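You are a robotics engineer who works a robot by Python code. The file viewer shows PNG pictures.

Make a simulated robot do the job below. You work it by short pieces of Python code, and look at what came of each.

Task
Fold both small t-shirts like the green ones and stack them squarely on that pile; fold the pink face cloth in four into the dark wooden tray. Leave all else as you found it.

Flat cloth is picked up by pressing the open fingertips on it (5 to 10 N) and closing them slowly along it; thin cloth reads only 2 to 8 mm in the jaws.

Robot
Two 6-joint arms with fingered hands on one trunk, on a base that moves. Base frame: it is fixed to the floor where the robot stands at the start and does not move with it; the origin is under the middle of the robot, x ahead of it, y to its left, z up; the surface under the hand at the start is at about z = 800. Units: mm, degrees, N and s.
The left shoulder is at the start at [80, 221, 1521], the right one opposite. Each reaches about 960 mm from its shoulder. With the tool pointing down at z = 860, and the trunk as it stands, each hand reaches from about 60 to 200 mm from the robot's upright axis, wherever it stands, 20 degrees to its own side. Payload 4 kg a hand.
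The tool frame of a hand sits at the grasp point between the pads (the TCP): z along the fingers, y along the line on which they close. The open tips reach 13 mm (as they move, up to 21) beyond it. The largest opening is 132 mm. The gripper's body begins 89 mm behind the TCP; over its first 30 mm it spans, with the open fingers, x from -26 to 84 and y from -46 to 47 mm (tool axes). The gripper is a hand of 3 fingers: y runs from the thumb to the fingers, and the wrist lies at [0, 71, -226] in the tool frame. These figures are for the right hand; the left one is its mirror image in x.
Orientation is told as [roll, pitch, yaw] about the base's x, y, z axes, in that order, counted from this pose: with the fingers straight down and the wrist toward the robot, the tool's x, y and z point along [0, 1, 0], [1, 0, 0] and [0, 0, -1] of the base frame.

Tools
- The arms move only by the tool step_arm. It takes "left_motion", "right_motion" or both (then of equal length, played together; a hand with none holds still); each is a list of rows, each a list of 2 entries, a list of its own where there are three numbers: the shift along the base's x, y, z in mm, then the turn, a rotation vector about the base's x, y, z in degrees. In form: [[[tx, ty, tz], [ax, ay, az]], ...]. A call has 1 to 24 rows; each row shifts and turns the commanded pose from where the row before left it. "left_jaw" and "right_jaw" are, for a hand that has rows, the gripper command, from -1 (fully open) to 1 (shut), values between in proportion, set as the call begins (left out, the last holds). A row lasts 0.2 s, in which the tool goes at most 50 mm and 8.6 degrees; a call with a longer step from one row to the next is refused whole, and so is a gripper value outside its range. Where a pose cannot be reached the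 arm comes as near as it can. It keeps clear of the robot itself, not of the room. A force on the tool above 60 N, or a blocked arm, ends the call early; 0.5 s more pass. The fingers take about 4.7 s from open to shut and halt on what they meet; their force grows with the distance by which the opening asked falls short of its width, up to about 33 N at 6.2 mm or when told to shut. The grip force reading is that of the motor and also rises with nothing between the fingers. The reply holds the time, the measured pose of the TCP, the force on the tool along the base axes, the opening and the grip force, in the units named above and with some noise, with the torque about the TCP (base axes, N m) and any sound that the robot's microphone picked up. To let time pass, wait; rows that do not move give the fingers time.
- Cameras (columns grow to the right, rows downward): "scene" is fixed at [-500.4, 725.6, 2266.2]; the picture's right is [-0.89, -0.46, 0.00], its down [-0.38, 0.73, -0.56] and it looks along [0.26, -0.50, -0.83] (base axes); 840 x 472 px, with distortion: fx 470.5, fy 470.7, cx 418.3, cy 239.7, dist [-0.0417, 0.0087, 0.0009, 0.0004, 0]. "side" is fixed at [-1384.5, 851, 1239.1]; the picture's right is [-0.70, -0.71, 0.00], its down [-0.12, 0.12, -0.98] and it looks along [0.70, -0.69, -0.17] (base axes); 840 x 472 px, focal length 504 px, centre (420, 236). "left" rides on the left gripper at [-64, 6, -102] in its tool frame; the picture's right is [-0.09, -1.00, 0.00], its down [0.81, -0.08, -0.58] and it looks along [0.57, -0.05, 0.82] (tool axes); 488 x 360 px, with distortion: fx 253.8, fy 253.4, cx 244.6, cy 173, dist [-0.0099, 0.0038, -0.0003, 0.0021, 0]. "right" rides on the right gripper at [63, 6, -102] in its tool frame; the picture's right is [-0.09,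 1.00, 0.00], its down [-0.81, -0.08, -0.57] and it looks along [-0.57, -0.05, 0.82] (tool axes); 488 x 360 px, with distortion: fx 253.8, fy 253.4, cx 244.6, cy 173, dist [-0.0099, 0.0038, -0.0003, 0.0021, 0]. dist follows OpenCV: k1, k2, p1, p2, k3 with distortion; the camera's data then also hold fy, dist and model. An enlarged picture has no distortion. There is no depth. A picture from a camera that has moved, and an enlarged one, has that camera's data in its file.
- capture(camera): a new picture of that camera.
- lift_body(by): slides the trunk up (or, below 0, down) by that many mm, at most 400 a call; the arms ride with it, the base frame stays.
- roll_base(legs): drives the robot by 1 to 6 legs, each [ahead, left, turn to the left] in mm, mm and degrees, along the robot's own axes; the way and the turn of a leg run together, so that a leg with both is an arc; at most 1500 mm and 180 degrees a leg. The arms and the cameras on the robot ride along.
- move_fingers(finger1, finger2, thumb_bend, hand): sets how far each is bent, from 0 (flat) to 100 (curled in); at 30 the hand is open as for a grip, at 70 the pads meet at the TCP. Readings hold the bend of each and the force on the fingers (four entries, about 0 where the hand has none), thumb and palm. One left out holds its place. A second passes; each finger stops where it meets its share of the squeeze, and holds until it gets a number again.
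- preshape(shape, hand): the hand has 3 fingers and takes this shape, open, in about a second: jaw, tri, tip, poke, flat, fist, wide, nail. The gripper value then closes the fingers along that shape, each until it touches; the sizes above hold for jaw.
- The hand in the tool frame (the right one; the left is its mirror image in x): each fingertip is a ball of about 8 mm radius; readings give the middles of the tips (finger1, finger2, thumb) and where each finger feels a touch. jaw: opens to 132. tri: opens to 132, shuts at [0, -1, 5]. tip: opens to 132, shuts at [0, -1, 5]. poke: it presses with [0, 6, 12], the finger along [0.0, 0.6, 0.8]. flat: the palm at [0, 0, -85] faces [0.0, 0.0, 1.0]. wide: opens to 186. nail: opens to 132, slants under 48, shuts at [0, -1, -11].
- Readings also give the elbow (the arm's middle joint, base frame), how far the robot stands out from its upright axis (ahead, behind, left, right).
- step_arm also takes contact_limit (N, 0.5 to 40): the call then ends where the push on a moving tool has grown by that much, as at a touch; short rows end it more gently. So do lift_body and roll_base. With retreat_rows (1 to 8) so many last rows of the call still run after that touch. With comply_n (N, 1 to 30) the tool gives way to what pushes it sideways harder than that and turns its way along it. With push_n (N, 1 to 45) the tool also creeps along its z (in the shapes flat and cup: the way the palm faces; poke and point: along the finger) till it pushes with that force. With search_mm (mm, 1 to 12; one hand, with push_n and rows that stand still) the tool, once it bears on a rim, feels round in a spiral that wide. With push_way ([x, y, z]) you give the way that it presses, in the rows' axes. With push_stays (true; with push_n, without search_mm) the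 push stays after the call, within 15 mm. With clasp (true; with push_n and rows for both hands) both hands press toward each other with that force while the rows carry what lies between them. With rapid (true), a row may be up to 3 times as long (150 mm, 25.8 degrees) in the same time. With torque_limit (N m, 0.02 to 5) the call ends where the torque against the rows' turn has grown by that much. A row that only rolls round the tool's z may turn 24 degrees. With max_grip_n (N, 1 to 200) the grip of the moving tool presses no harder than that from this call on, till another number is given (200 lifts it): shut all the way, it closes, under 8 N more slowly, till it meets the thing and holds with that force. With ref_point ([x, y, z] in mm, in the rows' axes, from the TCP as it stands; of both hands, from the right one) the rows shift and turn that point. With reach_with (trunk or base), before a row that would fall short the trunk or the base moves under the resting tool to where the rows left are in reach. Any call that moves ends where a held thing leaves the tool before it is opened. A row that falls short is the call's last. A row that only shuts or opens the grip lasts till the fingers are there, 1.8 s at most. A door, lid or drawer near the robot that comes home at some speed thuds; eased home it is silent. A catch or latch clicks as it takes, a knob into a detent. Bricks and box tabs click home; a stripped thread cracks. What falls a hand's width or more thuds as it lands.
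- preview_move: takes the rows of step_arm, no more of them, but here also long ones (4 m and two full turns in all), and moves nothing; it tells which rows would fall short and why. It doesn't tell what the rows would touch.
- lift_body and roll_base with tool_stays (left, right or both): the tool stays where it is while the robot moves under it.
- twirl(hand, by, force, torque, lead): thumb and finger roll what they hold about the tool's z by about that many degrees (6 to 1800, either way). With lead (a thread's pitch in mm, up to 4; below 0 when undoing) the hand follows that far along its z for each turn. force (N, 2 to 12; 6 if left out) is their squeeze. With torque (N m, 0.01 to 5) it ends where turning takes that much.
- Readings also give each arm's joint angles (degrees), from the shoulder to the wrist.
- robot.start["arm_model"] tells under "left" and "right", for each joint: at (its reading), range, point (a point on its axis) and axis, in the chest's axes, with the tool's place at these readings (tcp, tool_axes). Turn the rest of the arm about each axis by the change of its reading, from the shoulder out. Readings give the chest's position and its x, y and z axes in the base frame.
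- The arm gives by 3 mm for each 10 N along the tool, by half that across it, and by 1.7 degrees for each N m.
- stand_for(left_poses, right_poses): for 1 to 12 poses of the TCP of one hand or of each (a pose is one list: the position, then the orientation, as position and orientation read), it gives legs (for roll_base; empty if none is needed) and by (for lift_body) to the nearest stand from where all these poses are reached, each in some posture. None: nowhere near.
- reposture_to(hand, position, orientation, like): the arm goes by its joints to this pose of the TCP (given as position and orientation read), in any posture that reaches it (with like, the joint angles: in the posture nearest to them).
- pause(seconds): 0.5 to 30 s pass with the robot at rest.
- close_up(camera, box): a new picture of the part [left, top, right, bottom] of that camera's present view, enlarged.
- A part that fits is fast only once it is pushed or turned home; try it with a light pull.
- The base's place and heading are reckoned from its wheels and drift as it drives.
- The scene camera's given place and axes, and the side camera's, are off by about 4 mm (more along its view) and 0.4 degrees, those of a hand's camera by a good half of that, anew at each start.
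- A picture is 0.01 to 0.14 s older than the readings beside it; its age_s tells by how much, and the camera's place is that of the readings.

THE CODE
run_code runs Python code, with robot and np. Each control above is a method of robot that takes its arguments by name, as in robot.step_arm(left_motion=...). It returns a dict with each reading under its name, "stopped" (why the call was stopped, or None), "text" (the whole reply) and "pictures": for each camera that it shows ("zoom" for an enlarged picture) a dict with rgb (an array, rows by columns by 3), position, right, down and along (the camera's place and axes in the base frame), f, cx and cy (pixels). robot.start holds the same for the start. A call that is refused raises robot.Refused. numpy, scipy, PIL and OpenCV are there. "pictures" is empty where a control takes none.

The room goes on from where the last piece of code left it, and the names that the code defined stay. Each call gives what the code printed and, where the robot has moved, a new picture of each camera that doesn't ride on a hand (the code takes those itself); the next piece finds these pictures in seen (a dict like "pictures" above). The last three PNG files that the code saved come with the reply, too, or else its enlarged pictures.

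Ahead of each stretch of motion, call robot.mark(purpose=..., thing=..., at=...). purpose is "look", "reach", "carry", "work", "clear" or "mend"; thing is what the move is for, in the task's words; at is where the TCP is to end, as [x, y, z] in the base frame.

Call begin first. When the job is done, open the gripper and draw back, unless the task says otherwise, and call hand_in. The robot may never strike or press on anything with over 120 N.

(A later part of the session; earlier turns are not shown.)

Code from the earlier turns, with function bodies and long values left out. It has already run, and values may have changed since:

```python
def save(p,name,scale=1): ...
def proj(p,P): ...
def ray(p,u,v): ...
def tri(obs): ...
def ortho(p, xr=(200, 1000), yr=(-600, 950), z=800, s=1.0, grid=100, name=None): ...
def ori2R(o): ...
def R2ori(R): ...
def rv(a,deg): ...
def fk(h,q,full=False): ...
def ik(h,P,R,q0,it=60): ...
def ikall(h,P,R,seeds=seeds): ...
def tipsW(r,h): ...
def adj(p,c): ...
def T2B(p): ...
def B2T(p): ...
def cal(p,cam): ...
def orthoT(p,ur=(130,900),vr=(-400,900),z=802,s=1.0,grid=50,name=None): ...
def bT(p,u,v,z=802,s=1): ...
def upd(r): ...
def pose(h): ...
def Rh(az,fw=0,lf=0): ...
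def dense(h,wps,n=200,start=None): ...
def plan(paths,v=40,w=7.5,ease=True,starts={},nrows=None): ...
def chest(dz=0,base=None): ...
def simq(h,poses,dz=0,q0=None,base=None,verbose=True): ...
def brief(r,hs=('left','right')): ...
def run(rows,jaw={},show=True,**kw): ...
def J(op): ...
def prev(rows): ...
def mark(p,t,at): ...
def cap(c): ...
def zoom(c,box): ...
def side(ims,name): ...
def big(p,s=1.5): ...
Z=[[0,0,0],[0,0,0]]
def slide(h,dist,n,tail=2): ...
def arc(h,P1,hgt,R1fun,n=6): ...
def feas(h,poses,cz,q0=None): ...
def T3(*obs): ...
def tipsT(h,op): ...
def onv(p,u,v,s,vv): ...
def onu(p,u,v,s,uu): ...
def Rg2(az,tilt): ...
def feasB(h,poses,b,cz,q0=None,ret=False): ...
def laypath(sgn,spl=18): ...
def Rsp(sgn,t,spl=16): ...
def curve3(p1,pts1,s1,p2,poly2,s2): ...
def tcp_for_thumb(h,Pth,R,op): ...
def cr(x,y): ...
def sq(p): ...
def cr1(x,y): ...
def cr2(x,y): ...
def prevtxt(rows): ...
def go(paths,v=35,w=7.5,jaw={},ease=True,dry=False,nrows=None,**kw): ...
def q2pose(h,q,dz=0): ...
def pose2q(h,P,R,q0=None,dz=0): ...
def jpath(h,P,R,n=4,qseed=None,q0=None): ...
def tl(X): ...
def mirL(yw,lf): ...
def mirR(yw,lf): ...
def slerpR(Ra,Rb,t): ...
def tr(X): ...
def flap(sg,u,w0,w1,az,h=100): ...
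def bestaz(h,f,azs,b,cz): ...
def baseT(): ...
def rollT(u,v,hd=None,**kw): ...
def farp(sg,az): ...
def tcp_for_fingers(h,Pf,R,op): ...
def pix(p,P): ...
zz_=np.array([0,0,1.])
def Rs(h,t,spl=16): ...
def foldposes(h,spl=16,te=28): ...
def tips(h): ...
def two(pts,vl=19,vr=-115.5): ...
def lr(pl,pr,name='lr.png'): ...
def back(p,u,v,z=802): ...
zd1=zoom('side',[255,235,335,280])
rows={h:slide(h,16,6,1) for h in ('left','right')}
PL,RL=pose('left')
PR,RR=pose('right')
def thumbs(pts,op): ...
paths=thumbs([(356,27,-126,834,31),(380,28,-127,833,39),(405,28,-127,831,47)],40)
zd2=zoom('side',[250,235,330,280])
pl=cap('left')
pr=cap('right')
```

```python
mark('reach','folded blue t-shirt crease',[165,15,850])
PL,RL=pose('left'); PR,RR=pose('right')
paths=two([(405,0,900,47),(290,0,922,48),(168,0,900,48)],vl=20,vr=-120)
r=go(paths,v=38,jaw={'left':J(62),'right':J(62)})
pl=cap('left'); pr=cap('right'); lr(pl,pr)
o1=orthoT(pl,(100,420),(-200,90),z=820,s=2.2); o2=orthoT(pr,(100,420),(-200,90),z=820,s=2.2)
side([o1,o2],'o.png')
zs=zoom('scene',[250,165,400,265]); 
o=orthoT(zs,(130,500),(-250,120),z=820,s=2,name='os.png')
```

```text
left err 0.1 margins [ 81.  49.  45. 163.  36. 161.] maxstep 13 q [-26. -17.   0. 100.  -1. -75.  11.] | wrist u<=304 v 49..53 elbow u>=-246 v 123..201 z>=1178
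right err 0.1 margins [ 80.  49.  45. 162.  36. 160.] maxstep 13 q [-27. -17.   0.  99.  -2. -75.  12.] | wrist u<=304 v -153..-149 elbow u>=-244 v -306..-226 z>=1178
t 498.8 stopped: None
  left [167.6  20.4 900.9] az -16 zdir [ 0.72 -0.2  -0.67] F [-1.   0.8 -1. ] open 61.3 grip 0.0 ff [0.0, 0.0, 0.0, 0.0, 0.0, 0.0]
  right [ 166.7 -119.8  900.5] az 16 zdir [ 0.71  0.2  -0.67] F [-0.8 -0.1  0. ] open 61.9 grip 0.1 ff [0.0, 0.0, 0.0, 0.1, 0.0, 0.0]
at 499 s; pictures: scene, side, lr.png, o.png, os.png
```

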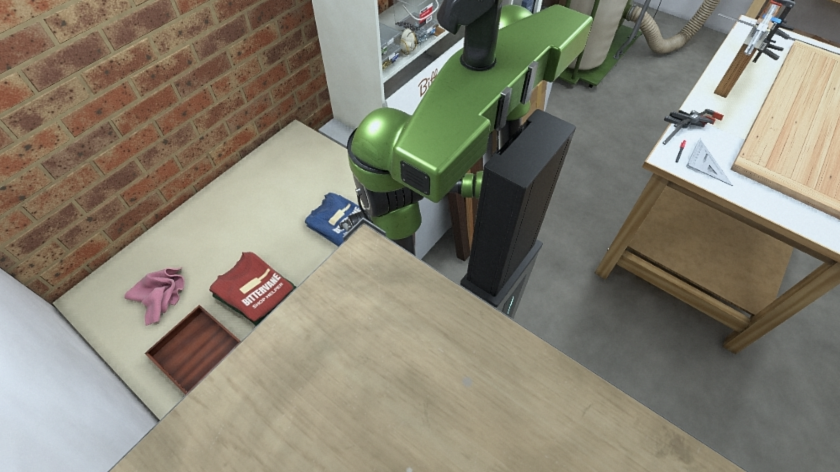

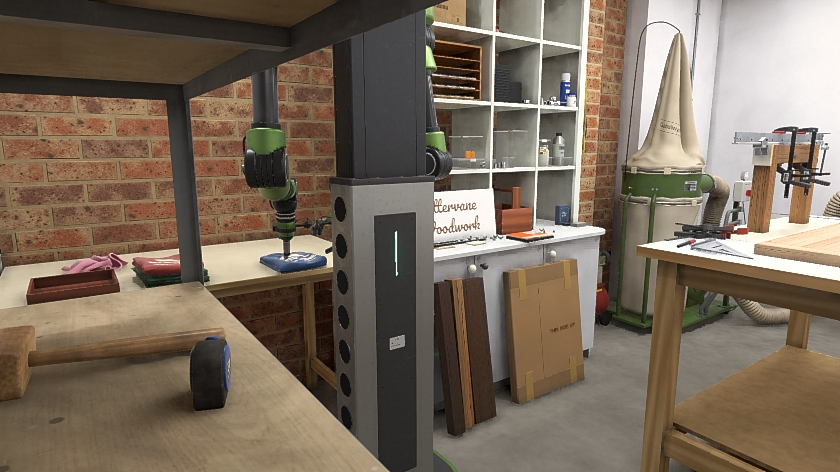

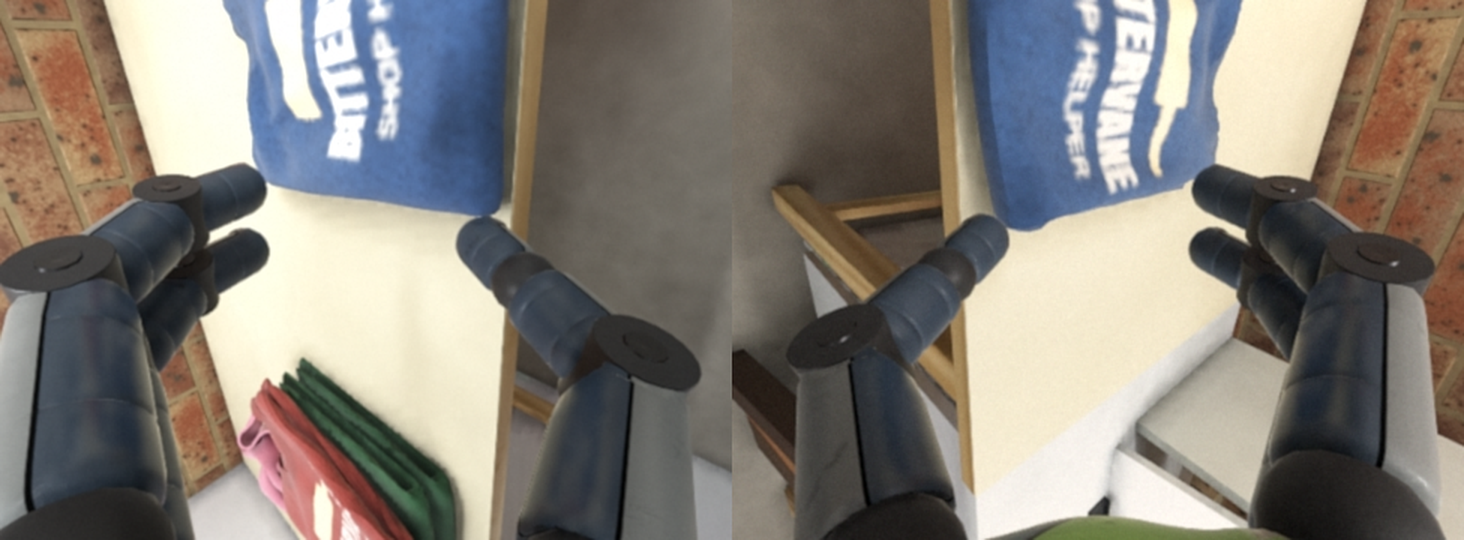

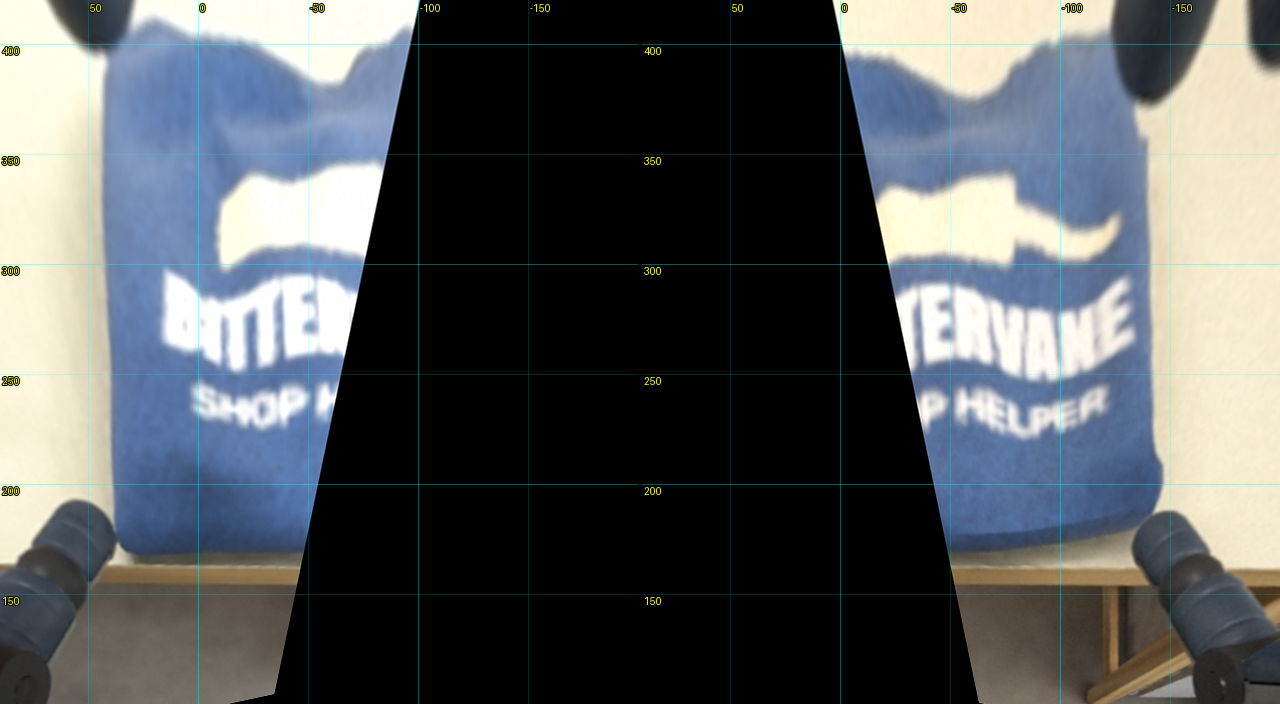

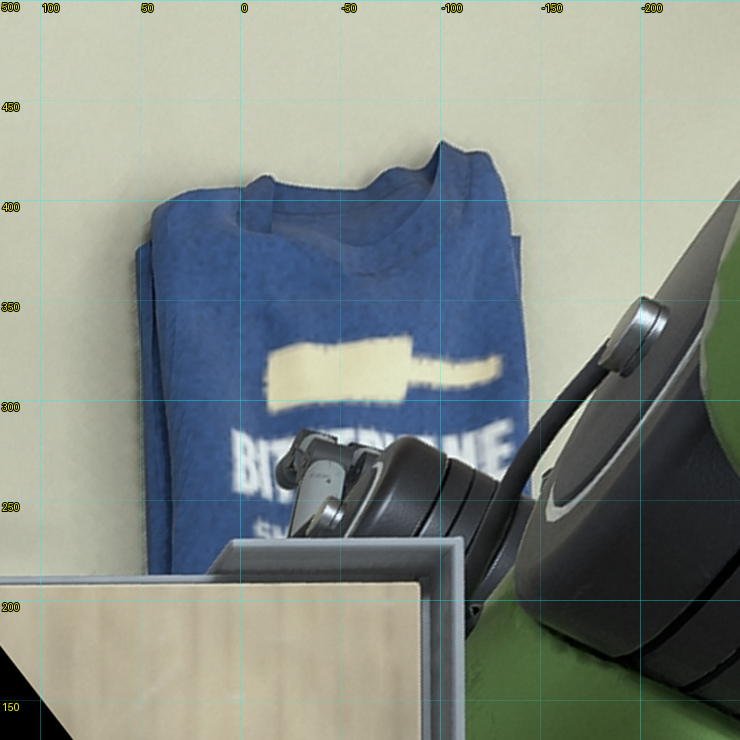

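```python
RsL=Rs('left',42,18); RsR=Rs('right',42,18)
FL=np.array([199,13,817.]); FR=np.array([208,-116,817.])
PLg=tcp_for_fingers('left',FL,RsL,62); PRg=tcp_for_fingers('right',FR,RsR,62)
for P,R,h in ((PLg,RsL,'left'),(PRg,RsR,'right')): print(np.round(P),np.round([P+R@k for k in tipsT(h,62)]).tolist())
paths={'left':[(PLg+[-2,0,45],slerpR(pose('left')[1],RsL,0.9)),(PLg,RsL)],'right':[(PRg+[-2,0,45],slerpR(pose('right')[1],RsR,0.9)),(PRg,RsR)]}
r=go(paths,v=18)
r=run({'left':[Z]*3,'right':[Z]*3},push_n=2.5,push_way=[0,0,-1])
print(tips('left').tolist(),tips('right').tolist())
pl=cap('left'); pr=cap('right'); lr(pl,pr)
```

```text
[169.  23. 795.] [[203.0, 24.0, 817.0], [195.0, 2.0, 817.0], [143.0, 31.0, 765.0]]
[ 178. -126.  795.] [[204.0, -105.0, 817.0], [212.0, -127.0, 817.0], [152.0, -134.0, 765.0]]
left err 0.5 margins [ 81.  50.  49. 163.  41. 162.] maxstep 5 q [-24.  -8.   0.  75.  -0. -65.   6.] | wrist u<=75 v 53..54 elbow u>=-245 v 175..199 z>=1179
right err 0.5 margins [ 80.  50.  50. 163.  40. 161.] maxstep 5 q [-24.  -7.   0.  74.  -0. -65.   6.] | wrist u<=83 v -156..-154 elbow u>=-242 v -302..-276 z>=1178
t 501.6 stopped: None
  left [168.6  22.8 794.9] az -18 zdir [ 0.64 -0.21 -0.74] F [-1.2  0.5  0.8] open 62.2 grip 0.1 ff [0.1, 0.0, 0.2, 0.0, 0.1, 0.1]
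  right [ 177.9 -125.3  794.3] az 18 zdir [ 0.64  0.21 -0.74] F [-0.8 -0.3  2.9] open 62.4 grip 0.0 ff [0.0, 0.0, 0.0, 0.0, 0.0, 0.0]
t 502.6 stopped: None
  left [168.6  22.8 794. ] az -18 zdir [ 0.64 -0.21 -0.74] F [-1.3  0.3  2. ] open 62.1 grip 0.1 ff [0.0, 0.0, 0.1, 0.0, 0.0, 0.0]
  right [ 177.9 -125.2  794.3] az 18 zdir [ 0.64  0.21 -0.74] F [-0.   0.1  3.1] open 61.8 grip 0.1 ff [0.0, 0.1, 0.0, 0.0, 0.0, 0.0]
[[195.9, 1.1, 816.5], [203.0, 25.6, 816.8], [143.3, 31.3, 764.9]] [[205.9, -103.6, 816.3], [211.6, -127.4, 817.2], [152.1, -133.8, 764.2]]
at 503 s; pictures: scene, side, lr.png
```

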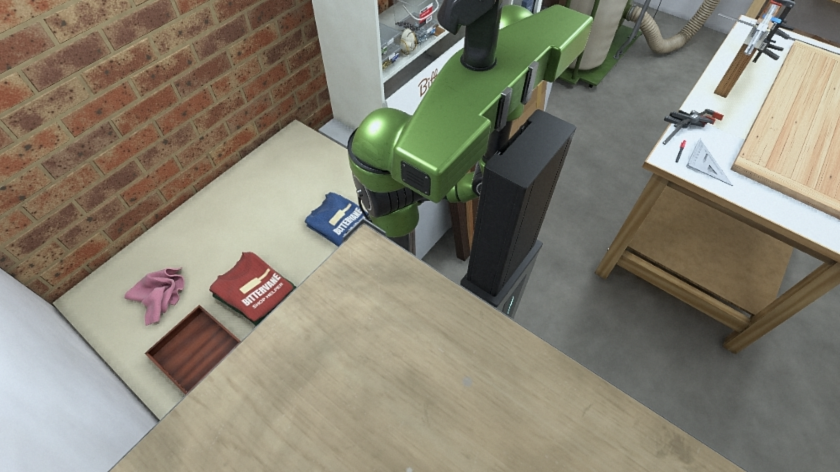

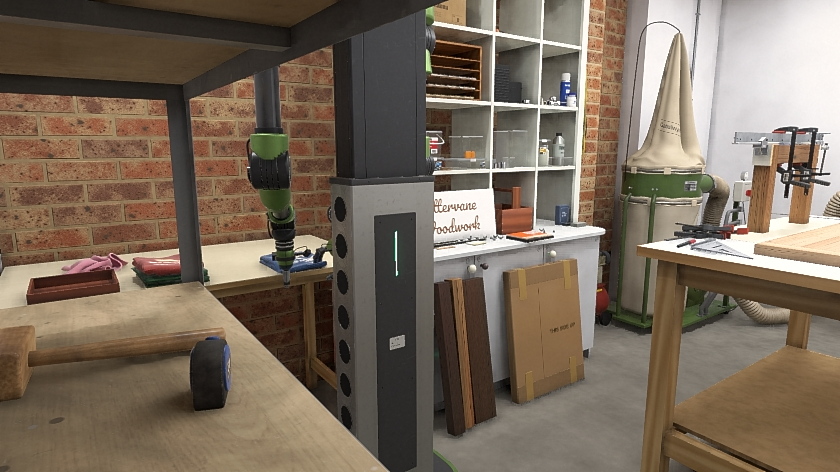

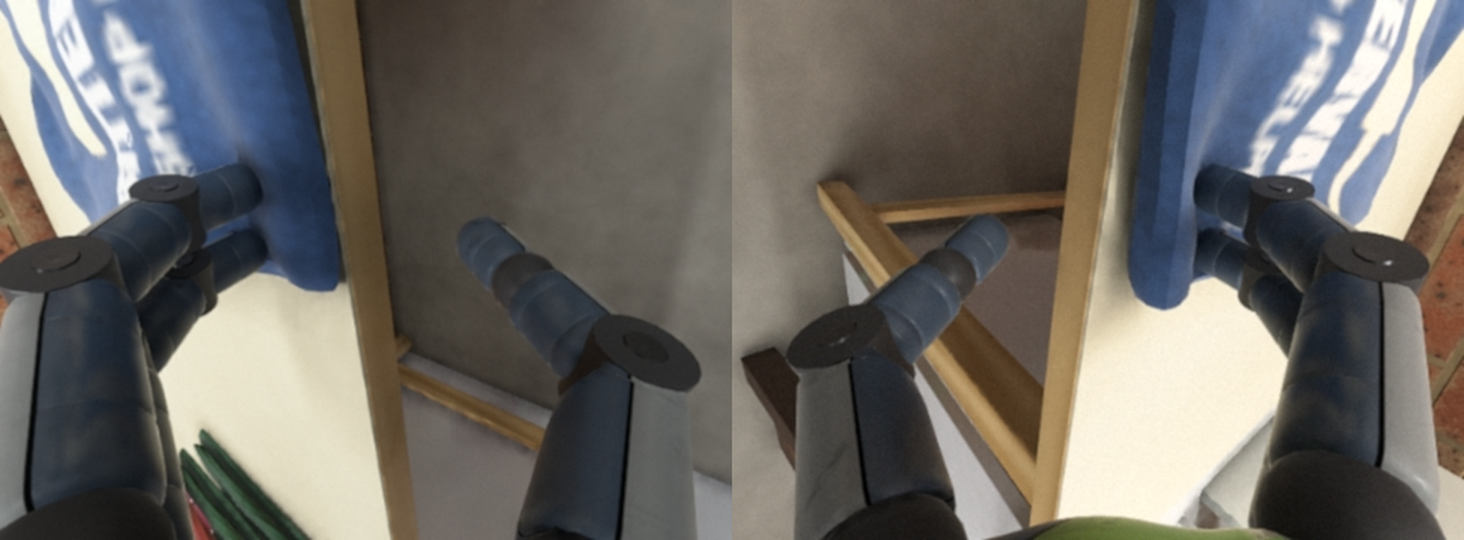

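```python
dL=T2B(np.array([-28/8,0,0.])).tolist(); dR=T2B(np.array([-37/8,0,0.])).tolist()
r=run({'left':[[dL,[0,0,0]]]*8+[Z],'right':[[dR,[0,0,0]]]*8+[Z]},push_n=2.5,push_way=[0,0,-1])
print(tips('left').tolist(),tips('right').tolist())
pl=cap('left'); pr=cap('right'); lr(pl,pr)
zs=zoom('scene',[250,165,400,265]); 
o=orthoT(zs,(130,500),(-250,120),z=820,s=2,name='os.png')
```

```text
t 505.1 stopped: None
  left [140.8  23.  793.2] az -18 zdir [ 0.64 -0.21 -0.74] F [0.2 0.6 2.4] open 61.3 grip 0.0 ff [0.0, 0.0, 0.1, 0.0, 0.0, 0.0]
  right [ 140.9 -125.5  794.3] az 18 zdir [ 0.64  0.21 -0.74] F [0.8 0.3 1.8] open 61.3 grip 0.0 ff [0.1, 0.0, 0.0, 0.0, 0.0, 0.0]
[[168.1, 1.3, 815.8], [175.2, 25.8, 816.1], [115.6, 31.5, 764.1]] [[166.3, -103.6, 816.2], [174.6, -127.7, 817.2], [115.1, -134.1, 764.2]]
at 505 s; pictures: scene, side, lr.png, os.png
```

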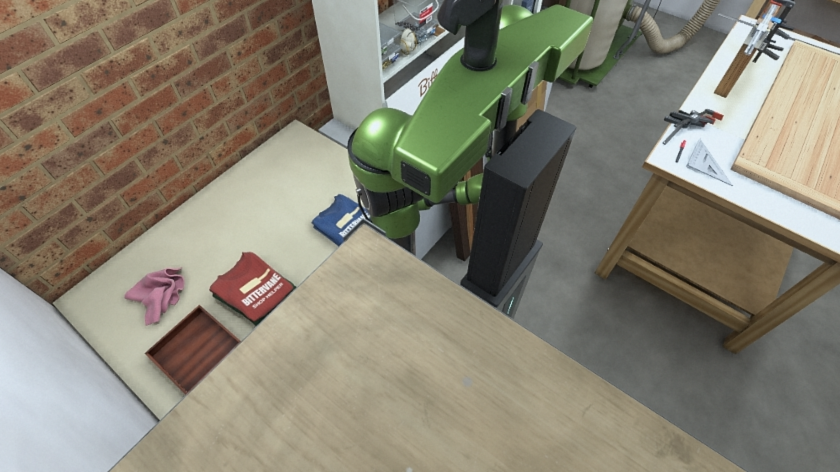

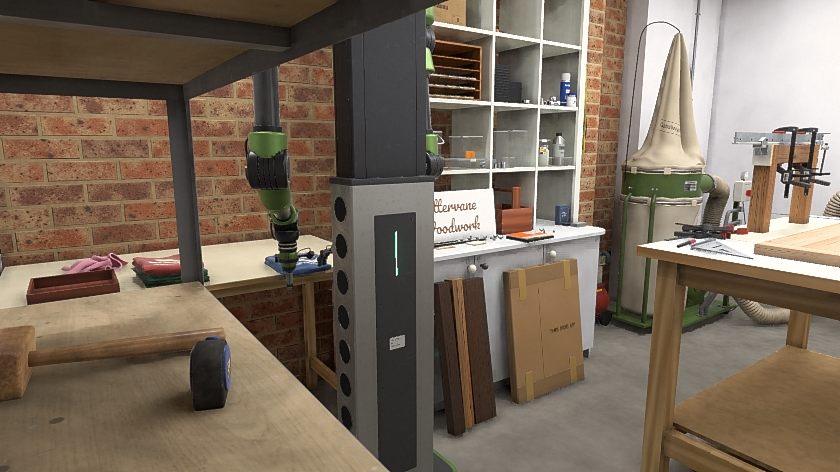

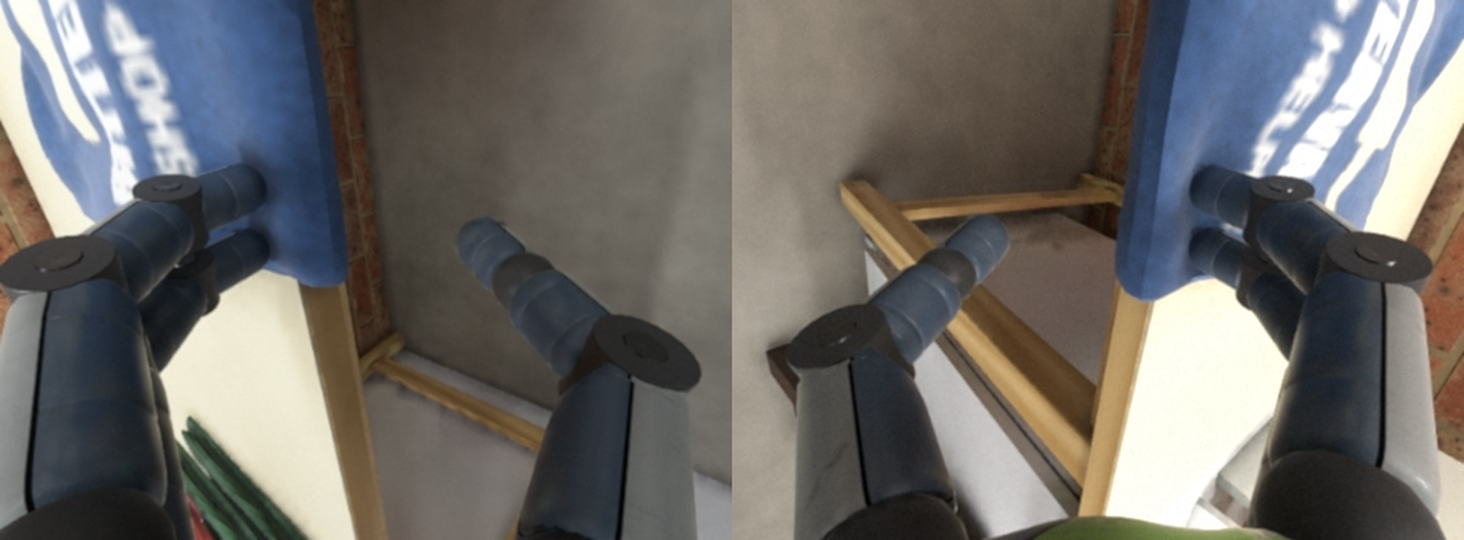

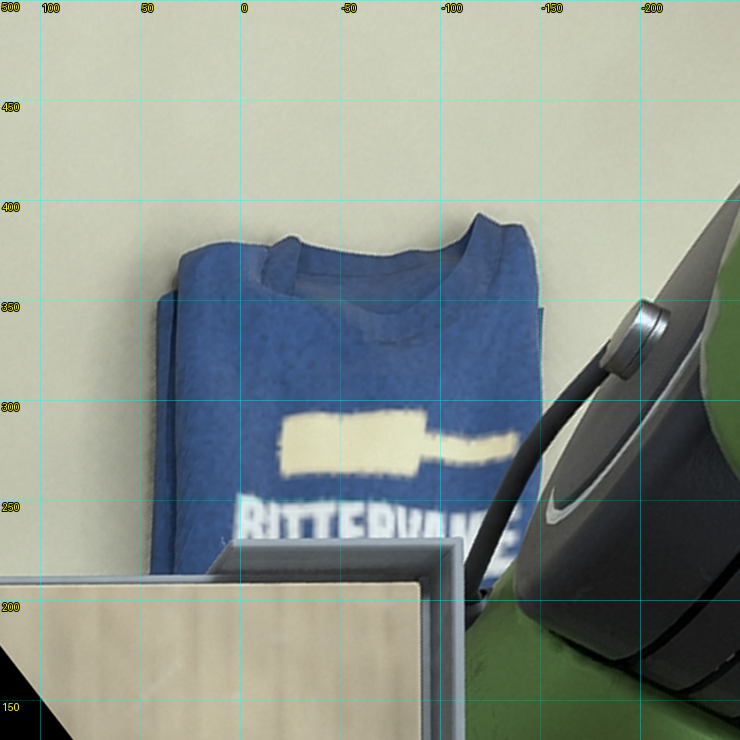

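```python
from scipy.spatial.transform import Rotation as Rot_
def rows_from(h,poses):
    P0,R0=pose(h); out=[]
    for P1,R1 in poses:
        w_=Rot_.from_matrix(R1@R0.T).as_rotvec(degrees=True)
        out.append([T2B(np.array(P1)-P0).tolist(),T2B(w_).tolist()]); P0,R0=np.array(P1),R1
    return out
rows={}
for h in ('left','right'):
    F0=tips(h)[:2].mean(0); F1=np.array([166,F0[1],818.])
    ps=[]
    for i in range(1,12):
        op_=max(62-5.6*i,2); k=min(i/7,1); R_=Rs(h,42+20*k,18)
        F_=F0+(F1-F0)*min(i/4,1)
        ps.append((tcp_for_fingers(h,F_,R_,op_),R_))
    print(h,np.round([p+R_@tipsT(h,max(62-5.6*(i+1),2))[2] for i,(p,R_) in enumerate(ps)])[::2].tolist())
    rows[h]=rows_from(h,ps)+[Z]*4
print(prev(rows))
r=run(rows,jaw={'left':1,'right':1})
print(tips('left').tolist(),tips('right').tolist())
pl=cap('left'); pr=cap('right'); lr(pl,pr)
```

```text
left [[120.0, 30.0, 766.0], [129.0, 26.0, 770.0], [139.0, 22.0, 777.0], [148.0, 20.0, 784.0], [153.0, 18.0, 794.0], [157.0, 17.0, 802.0]]
right [[120.0, -132.0, 766.0], [129.0, -128.0, 771.0], [139.0, -125.0, 777.0], [148.0, -122.0, 784.0], [153.0, -120.0, 794.0], [157.0, -119.0, 802.0]]
every row is in reach
left fingertips at the last pose, as now bent (base frame): [[173.0, -33.0, 843.0], [185.0, -12.0, 843.0], [145.0, -4.0, 774.0]]
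right fingertips at the last pose, as now bent (base frame): [[155.0, -129.0, 843.0], [159.0, -152.0, 844.0], [120.0, -146.0, 775.0]]
None
t 508.9 stopped: None
  left [158.5  15.9 812.5] az -18 zdir [ 0.84 -0.27 -0.47] F [-1.  -0.4  0.6] open 0.0 grip 33.1 ff [0.0, 0.0, 0.1, 0.1, 0.1, 0.1]
  right [ 157.7 -117.9  812.4] az 18 zdir [ 0.84  0.27 -0.47] F [-0.1  0.8  0.9] open 0.1 grip 33.0 ff [0.0, 0.0, 0.0, 0.0, 0.0, 0.1]
[[165.3, 0.7, 821.3], [172.1, 24.0, 817.8], [158.1, 16.0, 804.0]] [[163.6, -103.1, 818.7], [171.6, -125.6, 820.3], [158.2, -117.5, 804.8]]
at 509 s; pictures: scene, side, lr.png
```

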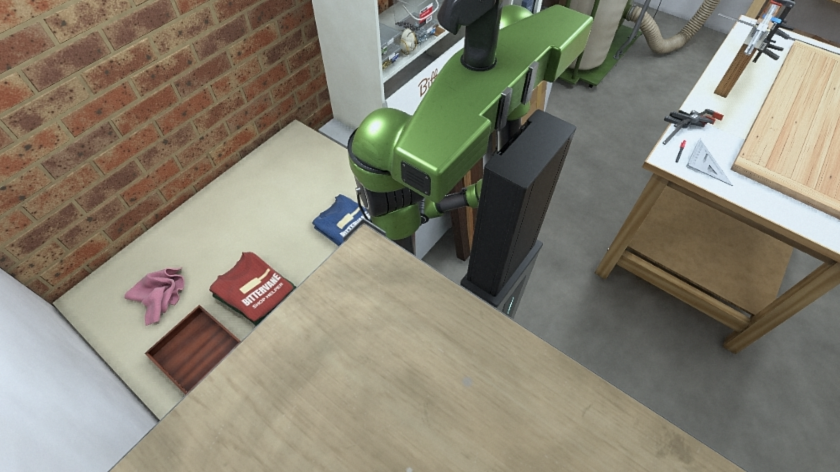

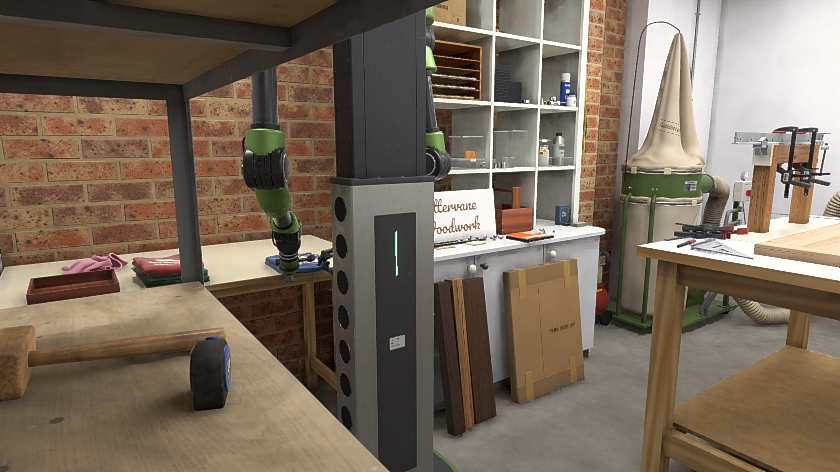

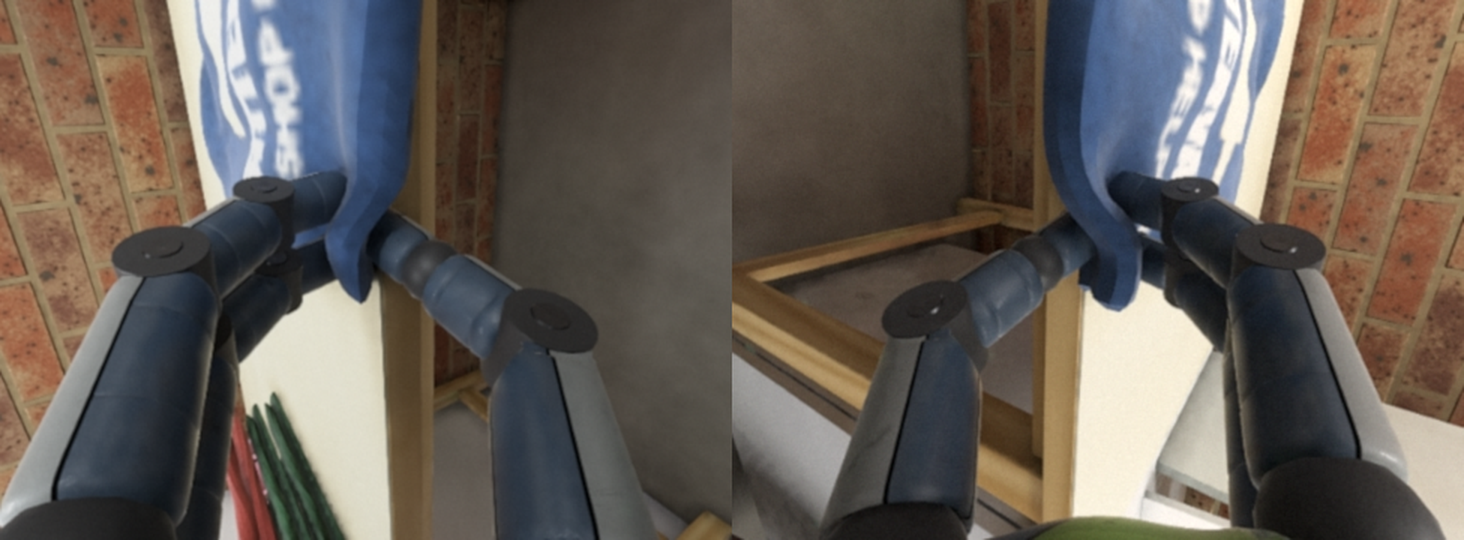

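```python
HS=66.9
def pair(u,vc,z,t,yaw=0):
    Rz=rv(zz_,yaw); c=np.array([u,vc,z],float)
    return {'left':(c+Rz@np.array([0,HS,0]),Rz@Rs('left',t,18)),'right':(c-Rz@np.array([0,HS,0]),Rz@Rs('right',t,18))}
def pairs(pts):
    ps=[pair(*p) for p in pts]; return {h:[p[h] for p in ps] for h in ('left','right')}
lay=[(420,368,1135,60),(420,368,1095,60),(390,368,1065,60),(322,368,1001,63),(262,368,940,67),(224,368,908,70)]
pp=pairs(lay)
for b_ in ((-201,17,10),(-201,40,10),(-180,40,15),(-220,50,15),(-170,60,10)):
  for cz in (1535,1555,1580):
    print(b_,cz,[None if (m_:=feasB(h,pp[h],b_,cz)) is None else round(m_) for h in ('left','right')])
zp=zoom('scene',[190,230,320,340]); o=orthoT(zp,(150,500),(220,520),z=875,s=2,name='os.png')
zd=zoom('side',[110,230,220,300]); save(zd,'zd.png')
```

```text
(-201, 17, 10) 1535 [14, 23]
(-201, 17, 10) 1555 [17, 26]
(-201, 17, 10) 1580 [20, 18]
(-201, 40, 10) 1535 [14, 21]
(-201, 40, 10) 1555 [17, 24]
(-201, 40, 10) 1580 [20, 25]
(-180, 40, 15) 1535 [13, 18]
(-180, 40, 15) 1555 [16, 21]
(-180, 40, 15) 1580 [20, 25]
(-220, 50, 15) 1535 [16, 20]
(-220, 50, 15) 1555 [19, 23]
(-220, 50, 15) 1580 [23, 27]
(-170, 60, 10) 1535 [12, 18]
(-170, 60, 10) 1555 [15, 21]
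(-170, 60, 10) 1580 [18, 25]
at 509 s; pictures: os.png, zd.png
```

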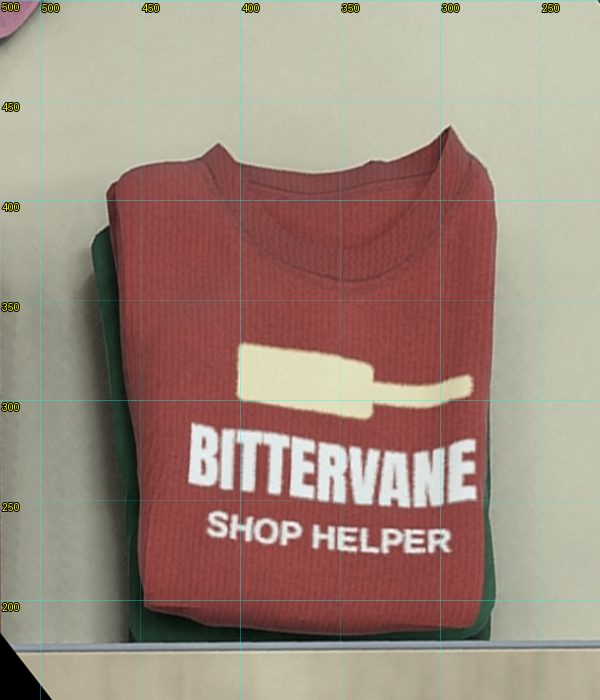

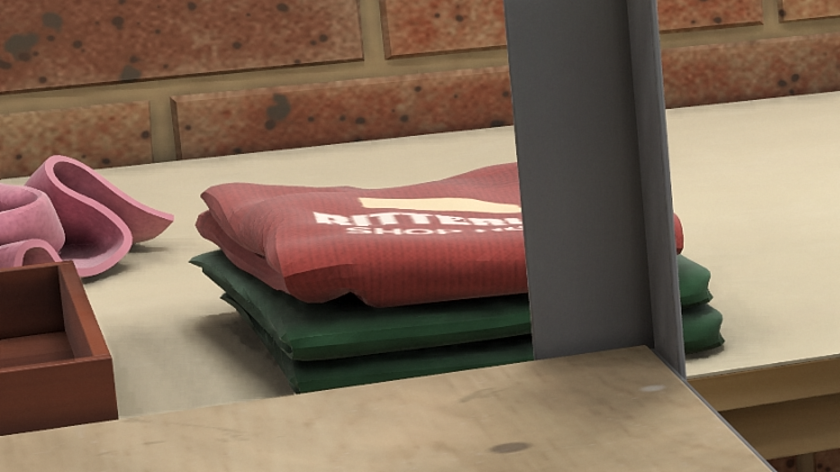

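```python
mark('carry','folded blue t-shirt onto the pile',[224,435,908])
vc=(pose('left')[0][1]+pose('right')[0][1])/2
paths=pairs([(163,vc,850,62),(200,vc,960,62),(255,vc,1070,64),(290,vc,1140,68)])
r=go(paths,v=30)
zd=zoom('side',[215,170,345,290]); save(zd,'zd.png')
```

```text
left err 0.4 margins [ 78.  45.  24. 158.  28. 158.] maxstep 7 q [-18.  -8.   0. 123.   0. -87.  -0.] | wrist u<=116 v 67..72 elbow u>=-269 v 171..211 z>=1179
right err 0.4 margins [ 78.  46.  25. 158.  28. 157.] maxstep 7 q [-18.  -7.   0. 122.  -0. -87.   0.] | wrist u<=116 v -174..-169 elbow u>=-268 v -316..-276 z>=1178
t 512.0 stopped: None
  left [ 289.6   16.  1139. ] az -18 zdir [ 0.88 -0.29 -0.38] F [-1.6  0.2 -2.4] open 0.0 grip 33.2 ff [0.0, 0.0, 0.1, 0.1, 0.0, 0.0]
  right [ 290.3 -118.4 1139.7] az 18 zdir [ 0.88  0.29 -0.38] F [ 0.   0.5 -0.7] open 0.1 grip 33.0 ff [0.1, 0.0, 0.0, 0.1, 0.0, 0.0]
at 512 s; pictures: scene, side, zd.png
```

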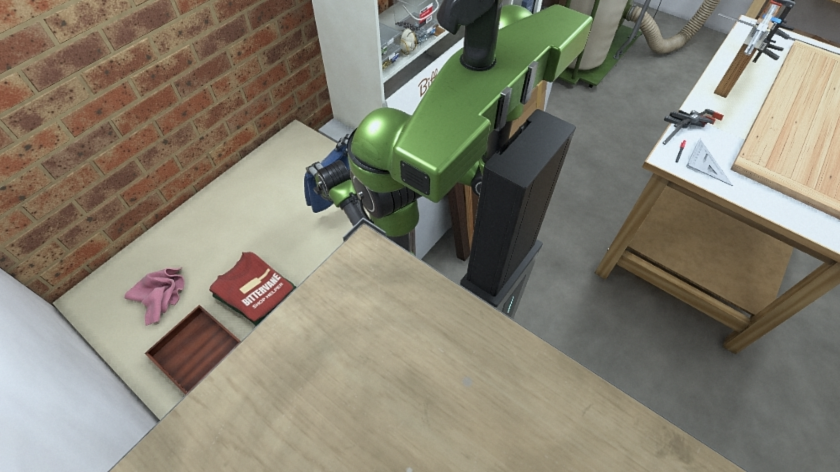

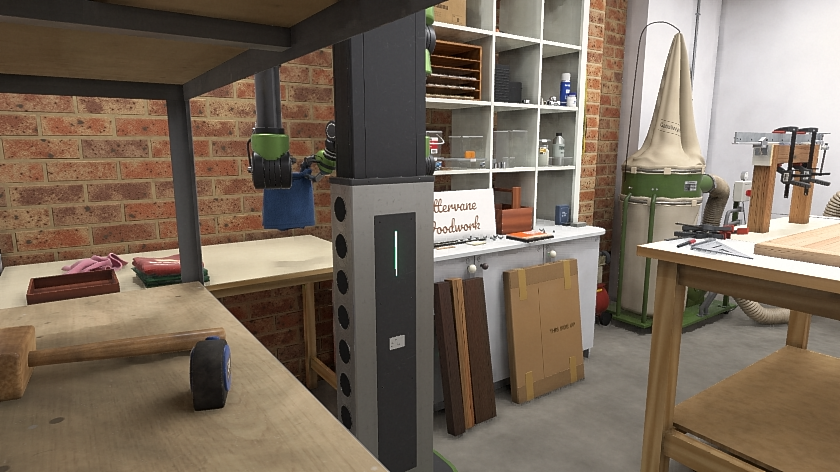

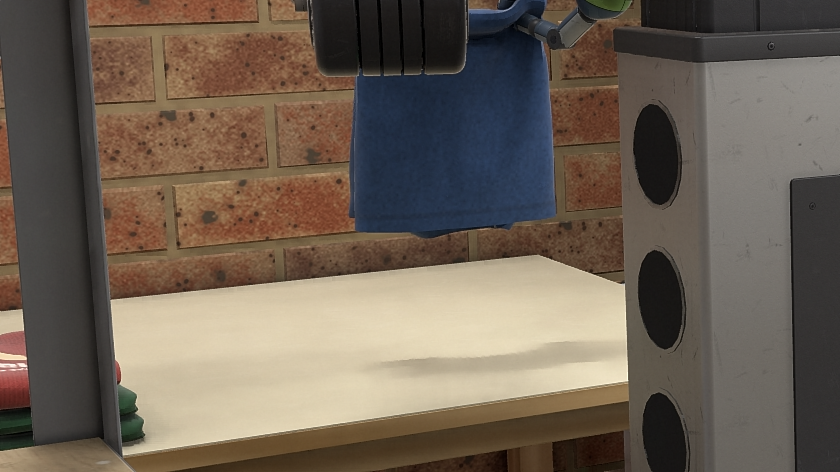

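```python
print('bottom L',np.round(onv(zd,357,232,1,40)),'bottom R',np.round(onv(zd,556,217,1,-145)), 'lowest',np.round(onu(zd,430,238,1,335)))
r=rollT(-215,40,13)
Pc=(pose('left')[0]+pose('right')[0])/2; print(Pc)
paths=pairs([(365,285,1138,66,6),(405,368,1135,62,0)])
r=go(paths,v=28)
zd=zoom('side',[110,170,250,300]); save(zd,'zd.png')
zp=zoom('scene',[190,200,340,340]); save(zp,'zp.png')
pl=cap('left'); pr=cap('right'); lr(pl,pr)
```

```text
bottom L [320.  40. 940.] bottom R [ 290. -145.  942.] lowest [335. -34. 926.]
t 515.8 stopped: None
  left [ 307.4  225.  1139.3] az -5 zdir [ 0.92 -0.08 -0.37] F [-1.7 -1.1 -2.4] open 0.0 grip 33.0 ff [0.0, 0.0, 0.0, 0.1, 0.0, 0.0]
  right [ 337.7   94.  1139.7] az 30 zdir [ 0.79  0.47 -0.38] F [-0.6  0.6  0.1] open 0.1 grip 33.1 ff [0.0, 0.0, 0.0, 0.0, 0.0, 0.1]
base [-214.9   36.7   12.8] chest z 1555.3
[ 322.55620915  159.4842216  1139.5       ]
left err 0.4 margins [ 92.  59.  25. 149.  19. 131.] maxstep 6 q [ 14.  18.   0.  93.  15. -96. -41.] | wrist u<=246 v 255..486 elbow u>=-195 v 269..337 z>=1179
right err 0.4 margins [ 69.  60.  26. 152.  25. 141.] maxstep 6 q [-38.  25.   0.  83. -12. -89.  31.] | wrist u<=246 v 14..249 elbow u>=-90 v -161..-10 z>=1178
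t 519.4 stopped: None
  left [ 406.2  437.3 1134.1] az -17 zdir [ 0.84 -0.27 -0.47] F [-1.4 -0.9 -2.4] open 0.0 grip 33.1 ff [0.0, 0.0, 0.0, 0.1, 0.0, 0.0]
  right [ 405.7  303.6 1134.6] az 18 zdir [ 0.84  0.28 -0.47] F [ 0.2  0.5 -0.8] open 0.1 grip 33.1 ff [0.1, 0.1, 0.0, 0.0, 0.0, 0.0]
at 520 s; pictures: scene, side, zd.png, zp.png, lr.png
```

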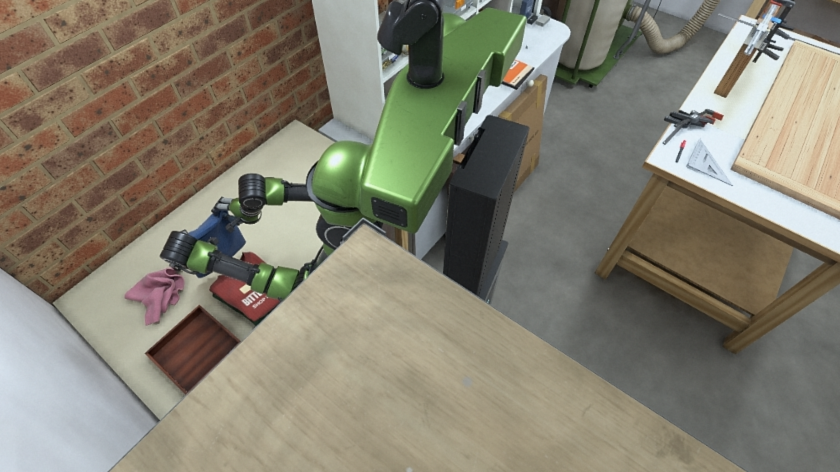

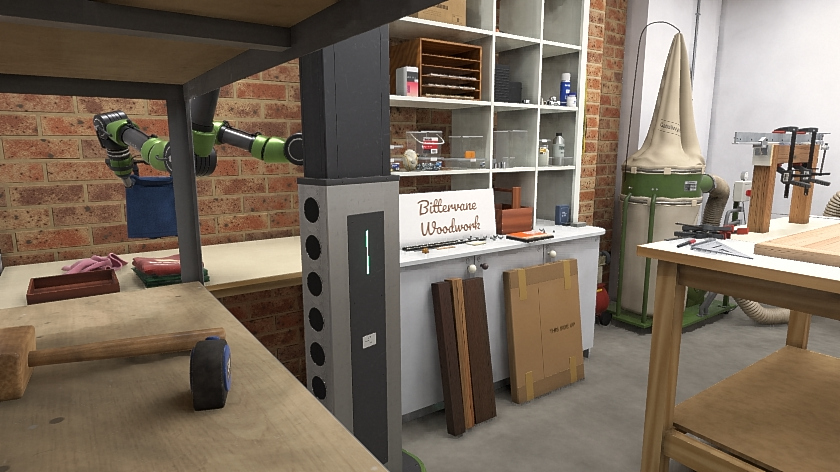

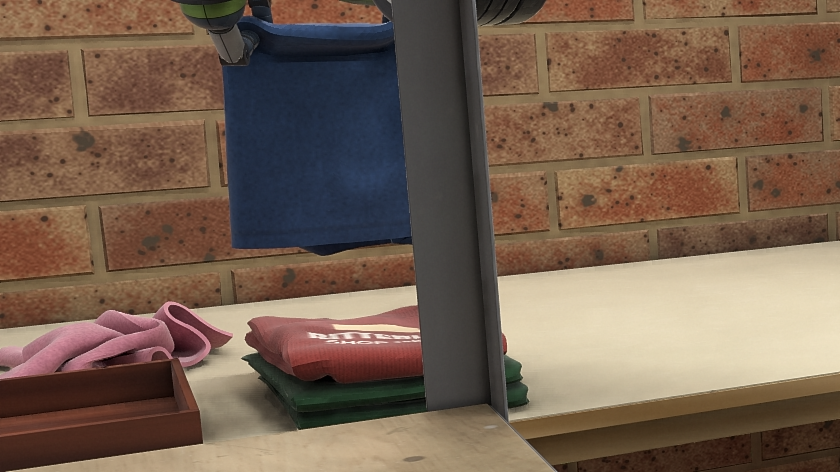

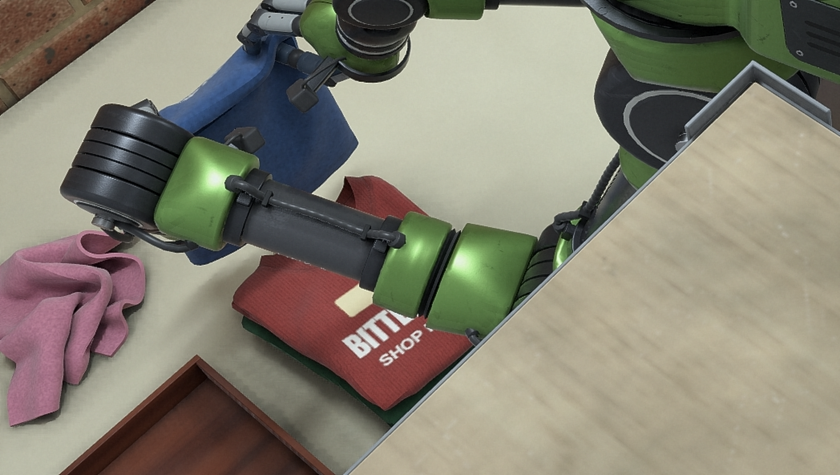

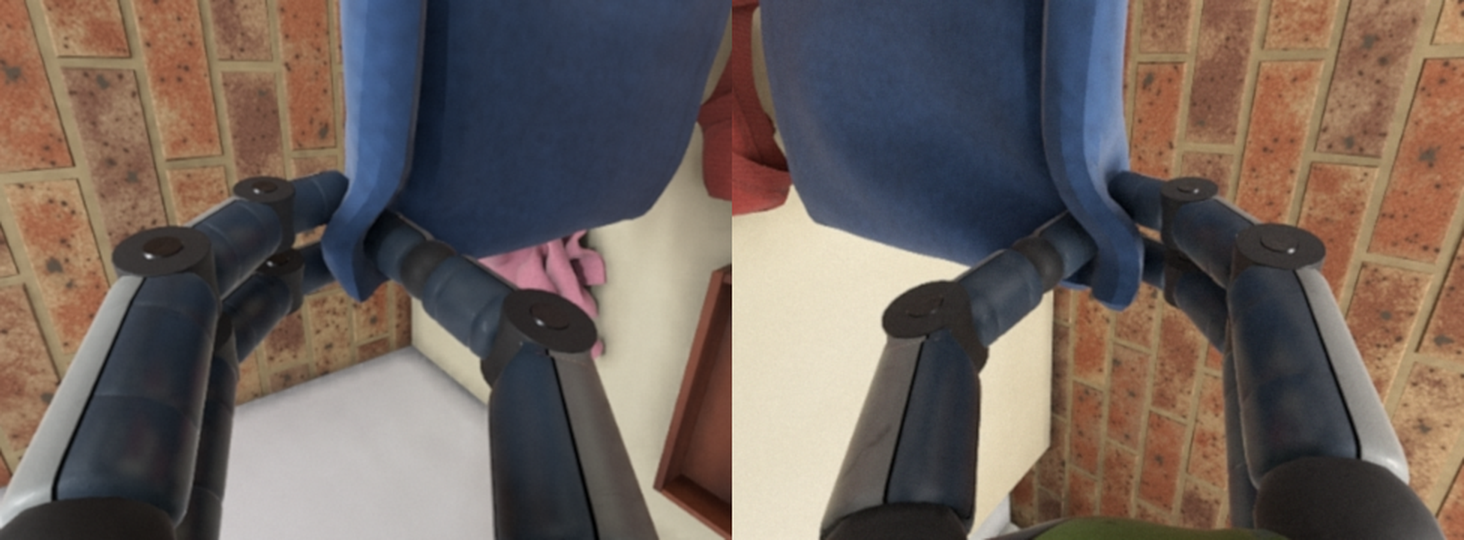

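```python
print('L',T3((zd,233,248,1),(pl,642,216,1.5),(zp,197,265,1)))
print('R',T3((zp,358,143,1),(pr,85,222,1.5)))
print('red far-left corner',T3((zd,248,322,1),(zp,238,290,1)), 'red near-left', T3((zd,283,345,1),(zp,388,408,1)))
print('lowest tip',onu(zd,322,255,1,440))
```

```text
L (array([425.7, 465.3, 934.2]), [[0.1, 0.3], [0.7, 0.2], [-0.6, -0.5]])
R (array([428.9, 269.5, 913.4]), [[-0.5, 0.5], [0.2, 0.7]])
red far-left corner (array([422.8, 454.7, 864.2]), [[6.1, -1.0], [-4.2, 3.6]]) red near-left (array([189.5, 449.5, 886.8]), [[4.5, -0.8], [-2.9, 2.6]])
lowest tip [440.  391.4 917.6]
at 520 s; pictures: none, as the robot has not moved
```

```python
paths=pairs([(402,369,1098,62),(392,369,1074,62),(360,369,1046,62),(315,369,1006,64),(264,369,952,67),(234,369,922,70)])
r=go(paths,v=18)
zd=zoom('side',[110,220,230,300]); save(zd,'zd.png')
zp=zoom('scene',[190,230,320,340]); o=orthoT(zp,(150,500),(220,520),z=900,s=2,name='os.png')
pl=cap('left'); pr=cap('right'); lr(pl,pr)
```

```text
left err 0.5 margins [ 77.  60.  54. 135.  21. 102.] maxstep 4 q [ 30.  -6.   0.  83.  29. -64. -70.] | wrist u<=247 v 486..493 elbow u>=-183 v 273..339 z>=1178
right err 0.5 margins [ 49.  77.  62. 136.  27. 108.] maxstep 4 q [-58.  11.   0.  64. -28. -58.  64.] | wrist u<=247 v 243..251 elbow u>=-51 v -57..-10 z>=1194
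t 523.8 stopped: None
  left [233.3 435.1 921.7] az -19 zdir [ 0.89 -0.29 -0.35] F [-1.2 -0.4 -2.5] open 0.0 grip 32.8 ff [0.0, 0.0, 0.0, 0.0, 0.1, 0.0]
  right [233.7 301.4 922.8] az 17 zdir [ 0.89  0.28 -0.35] F [0.2 0.8 0. ] open 0.3 grip 33.1 ff [0.0, 0.1, 0.0, 0.0, 0.1, 0.0]
at 524 s; pictures: scene, side, zd.png, os.png, lr.png
```

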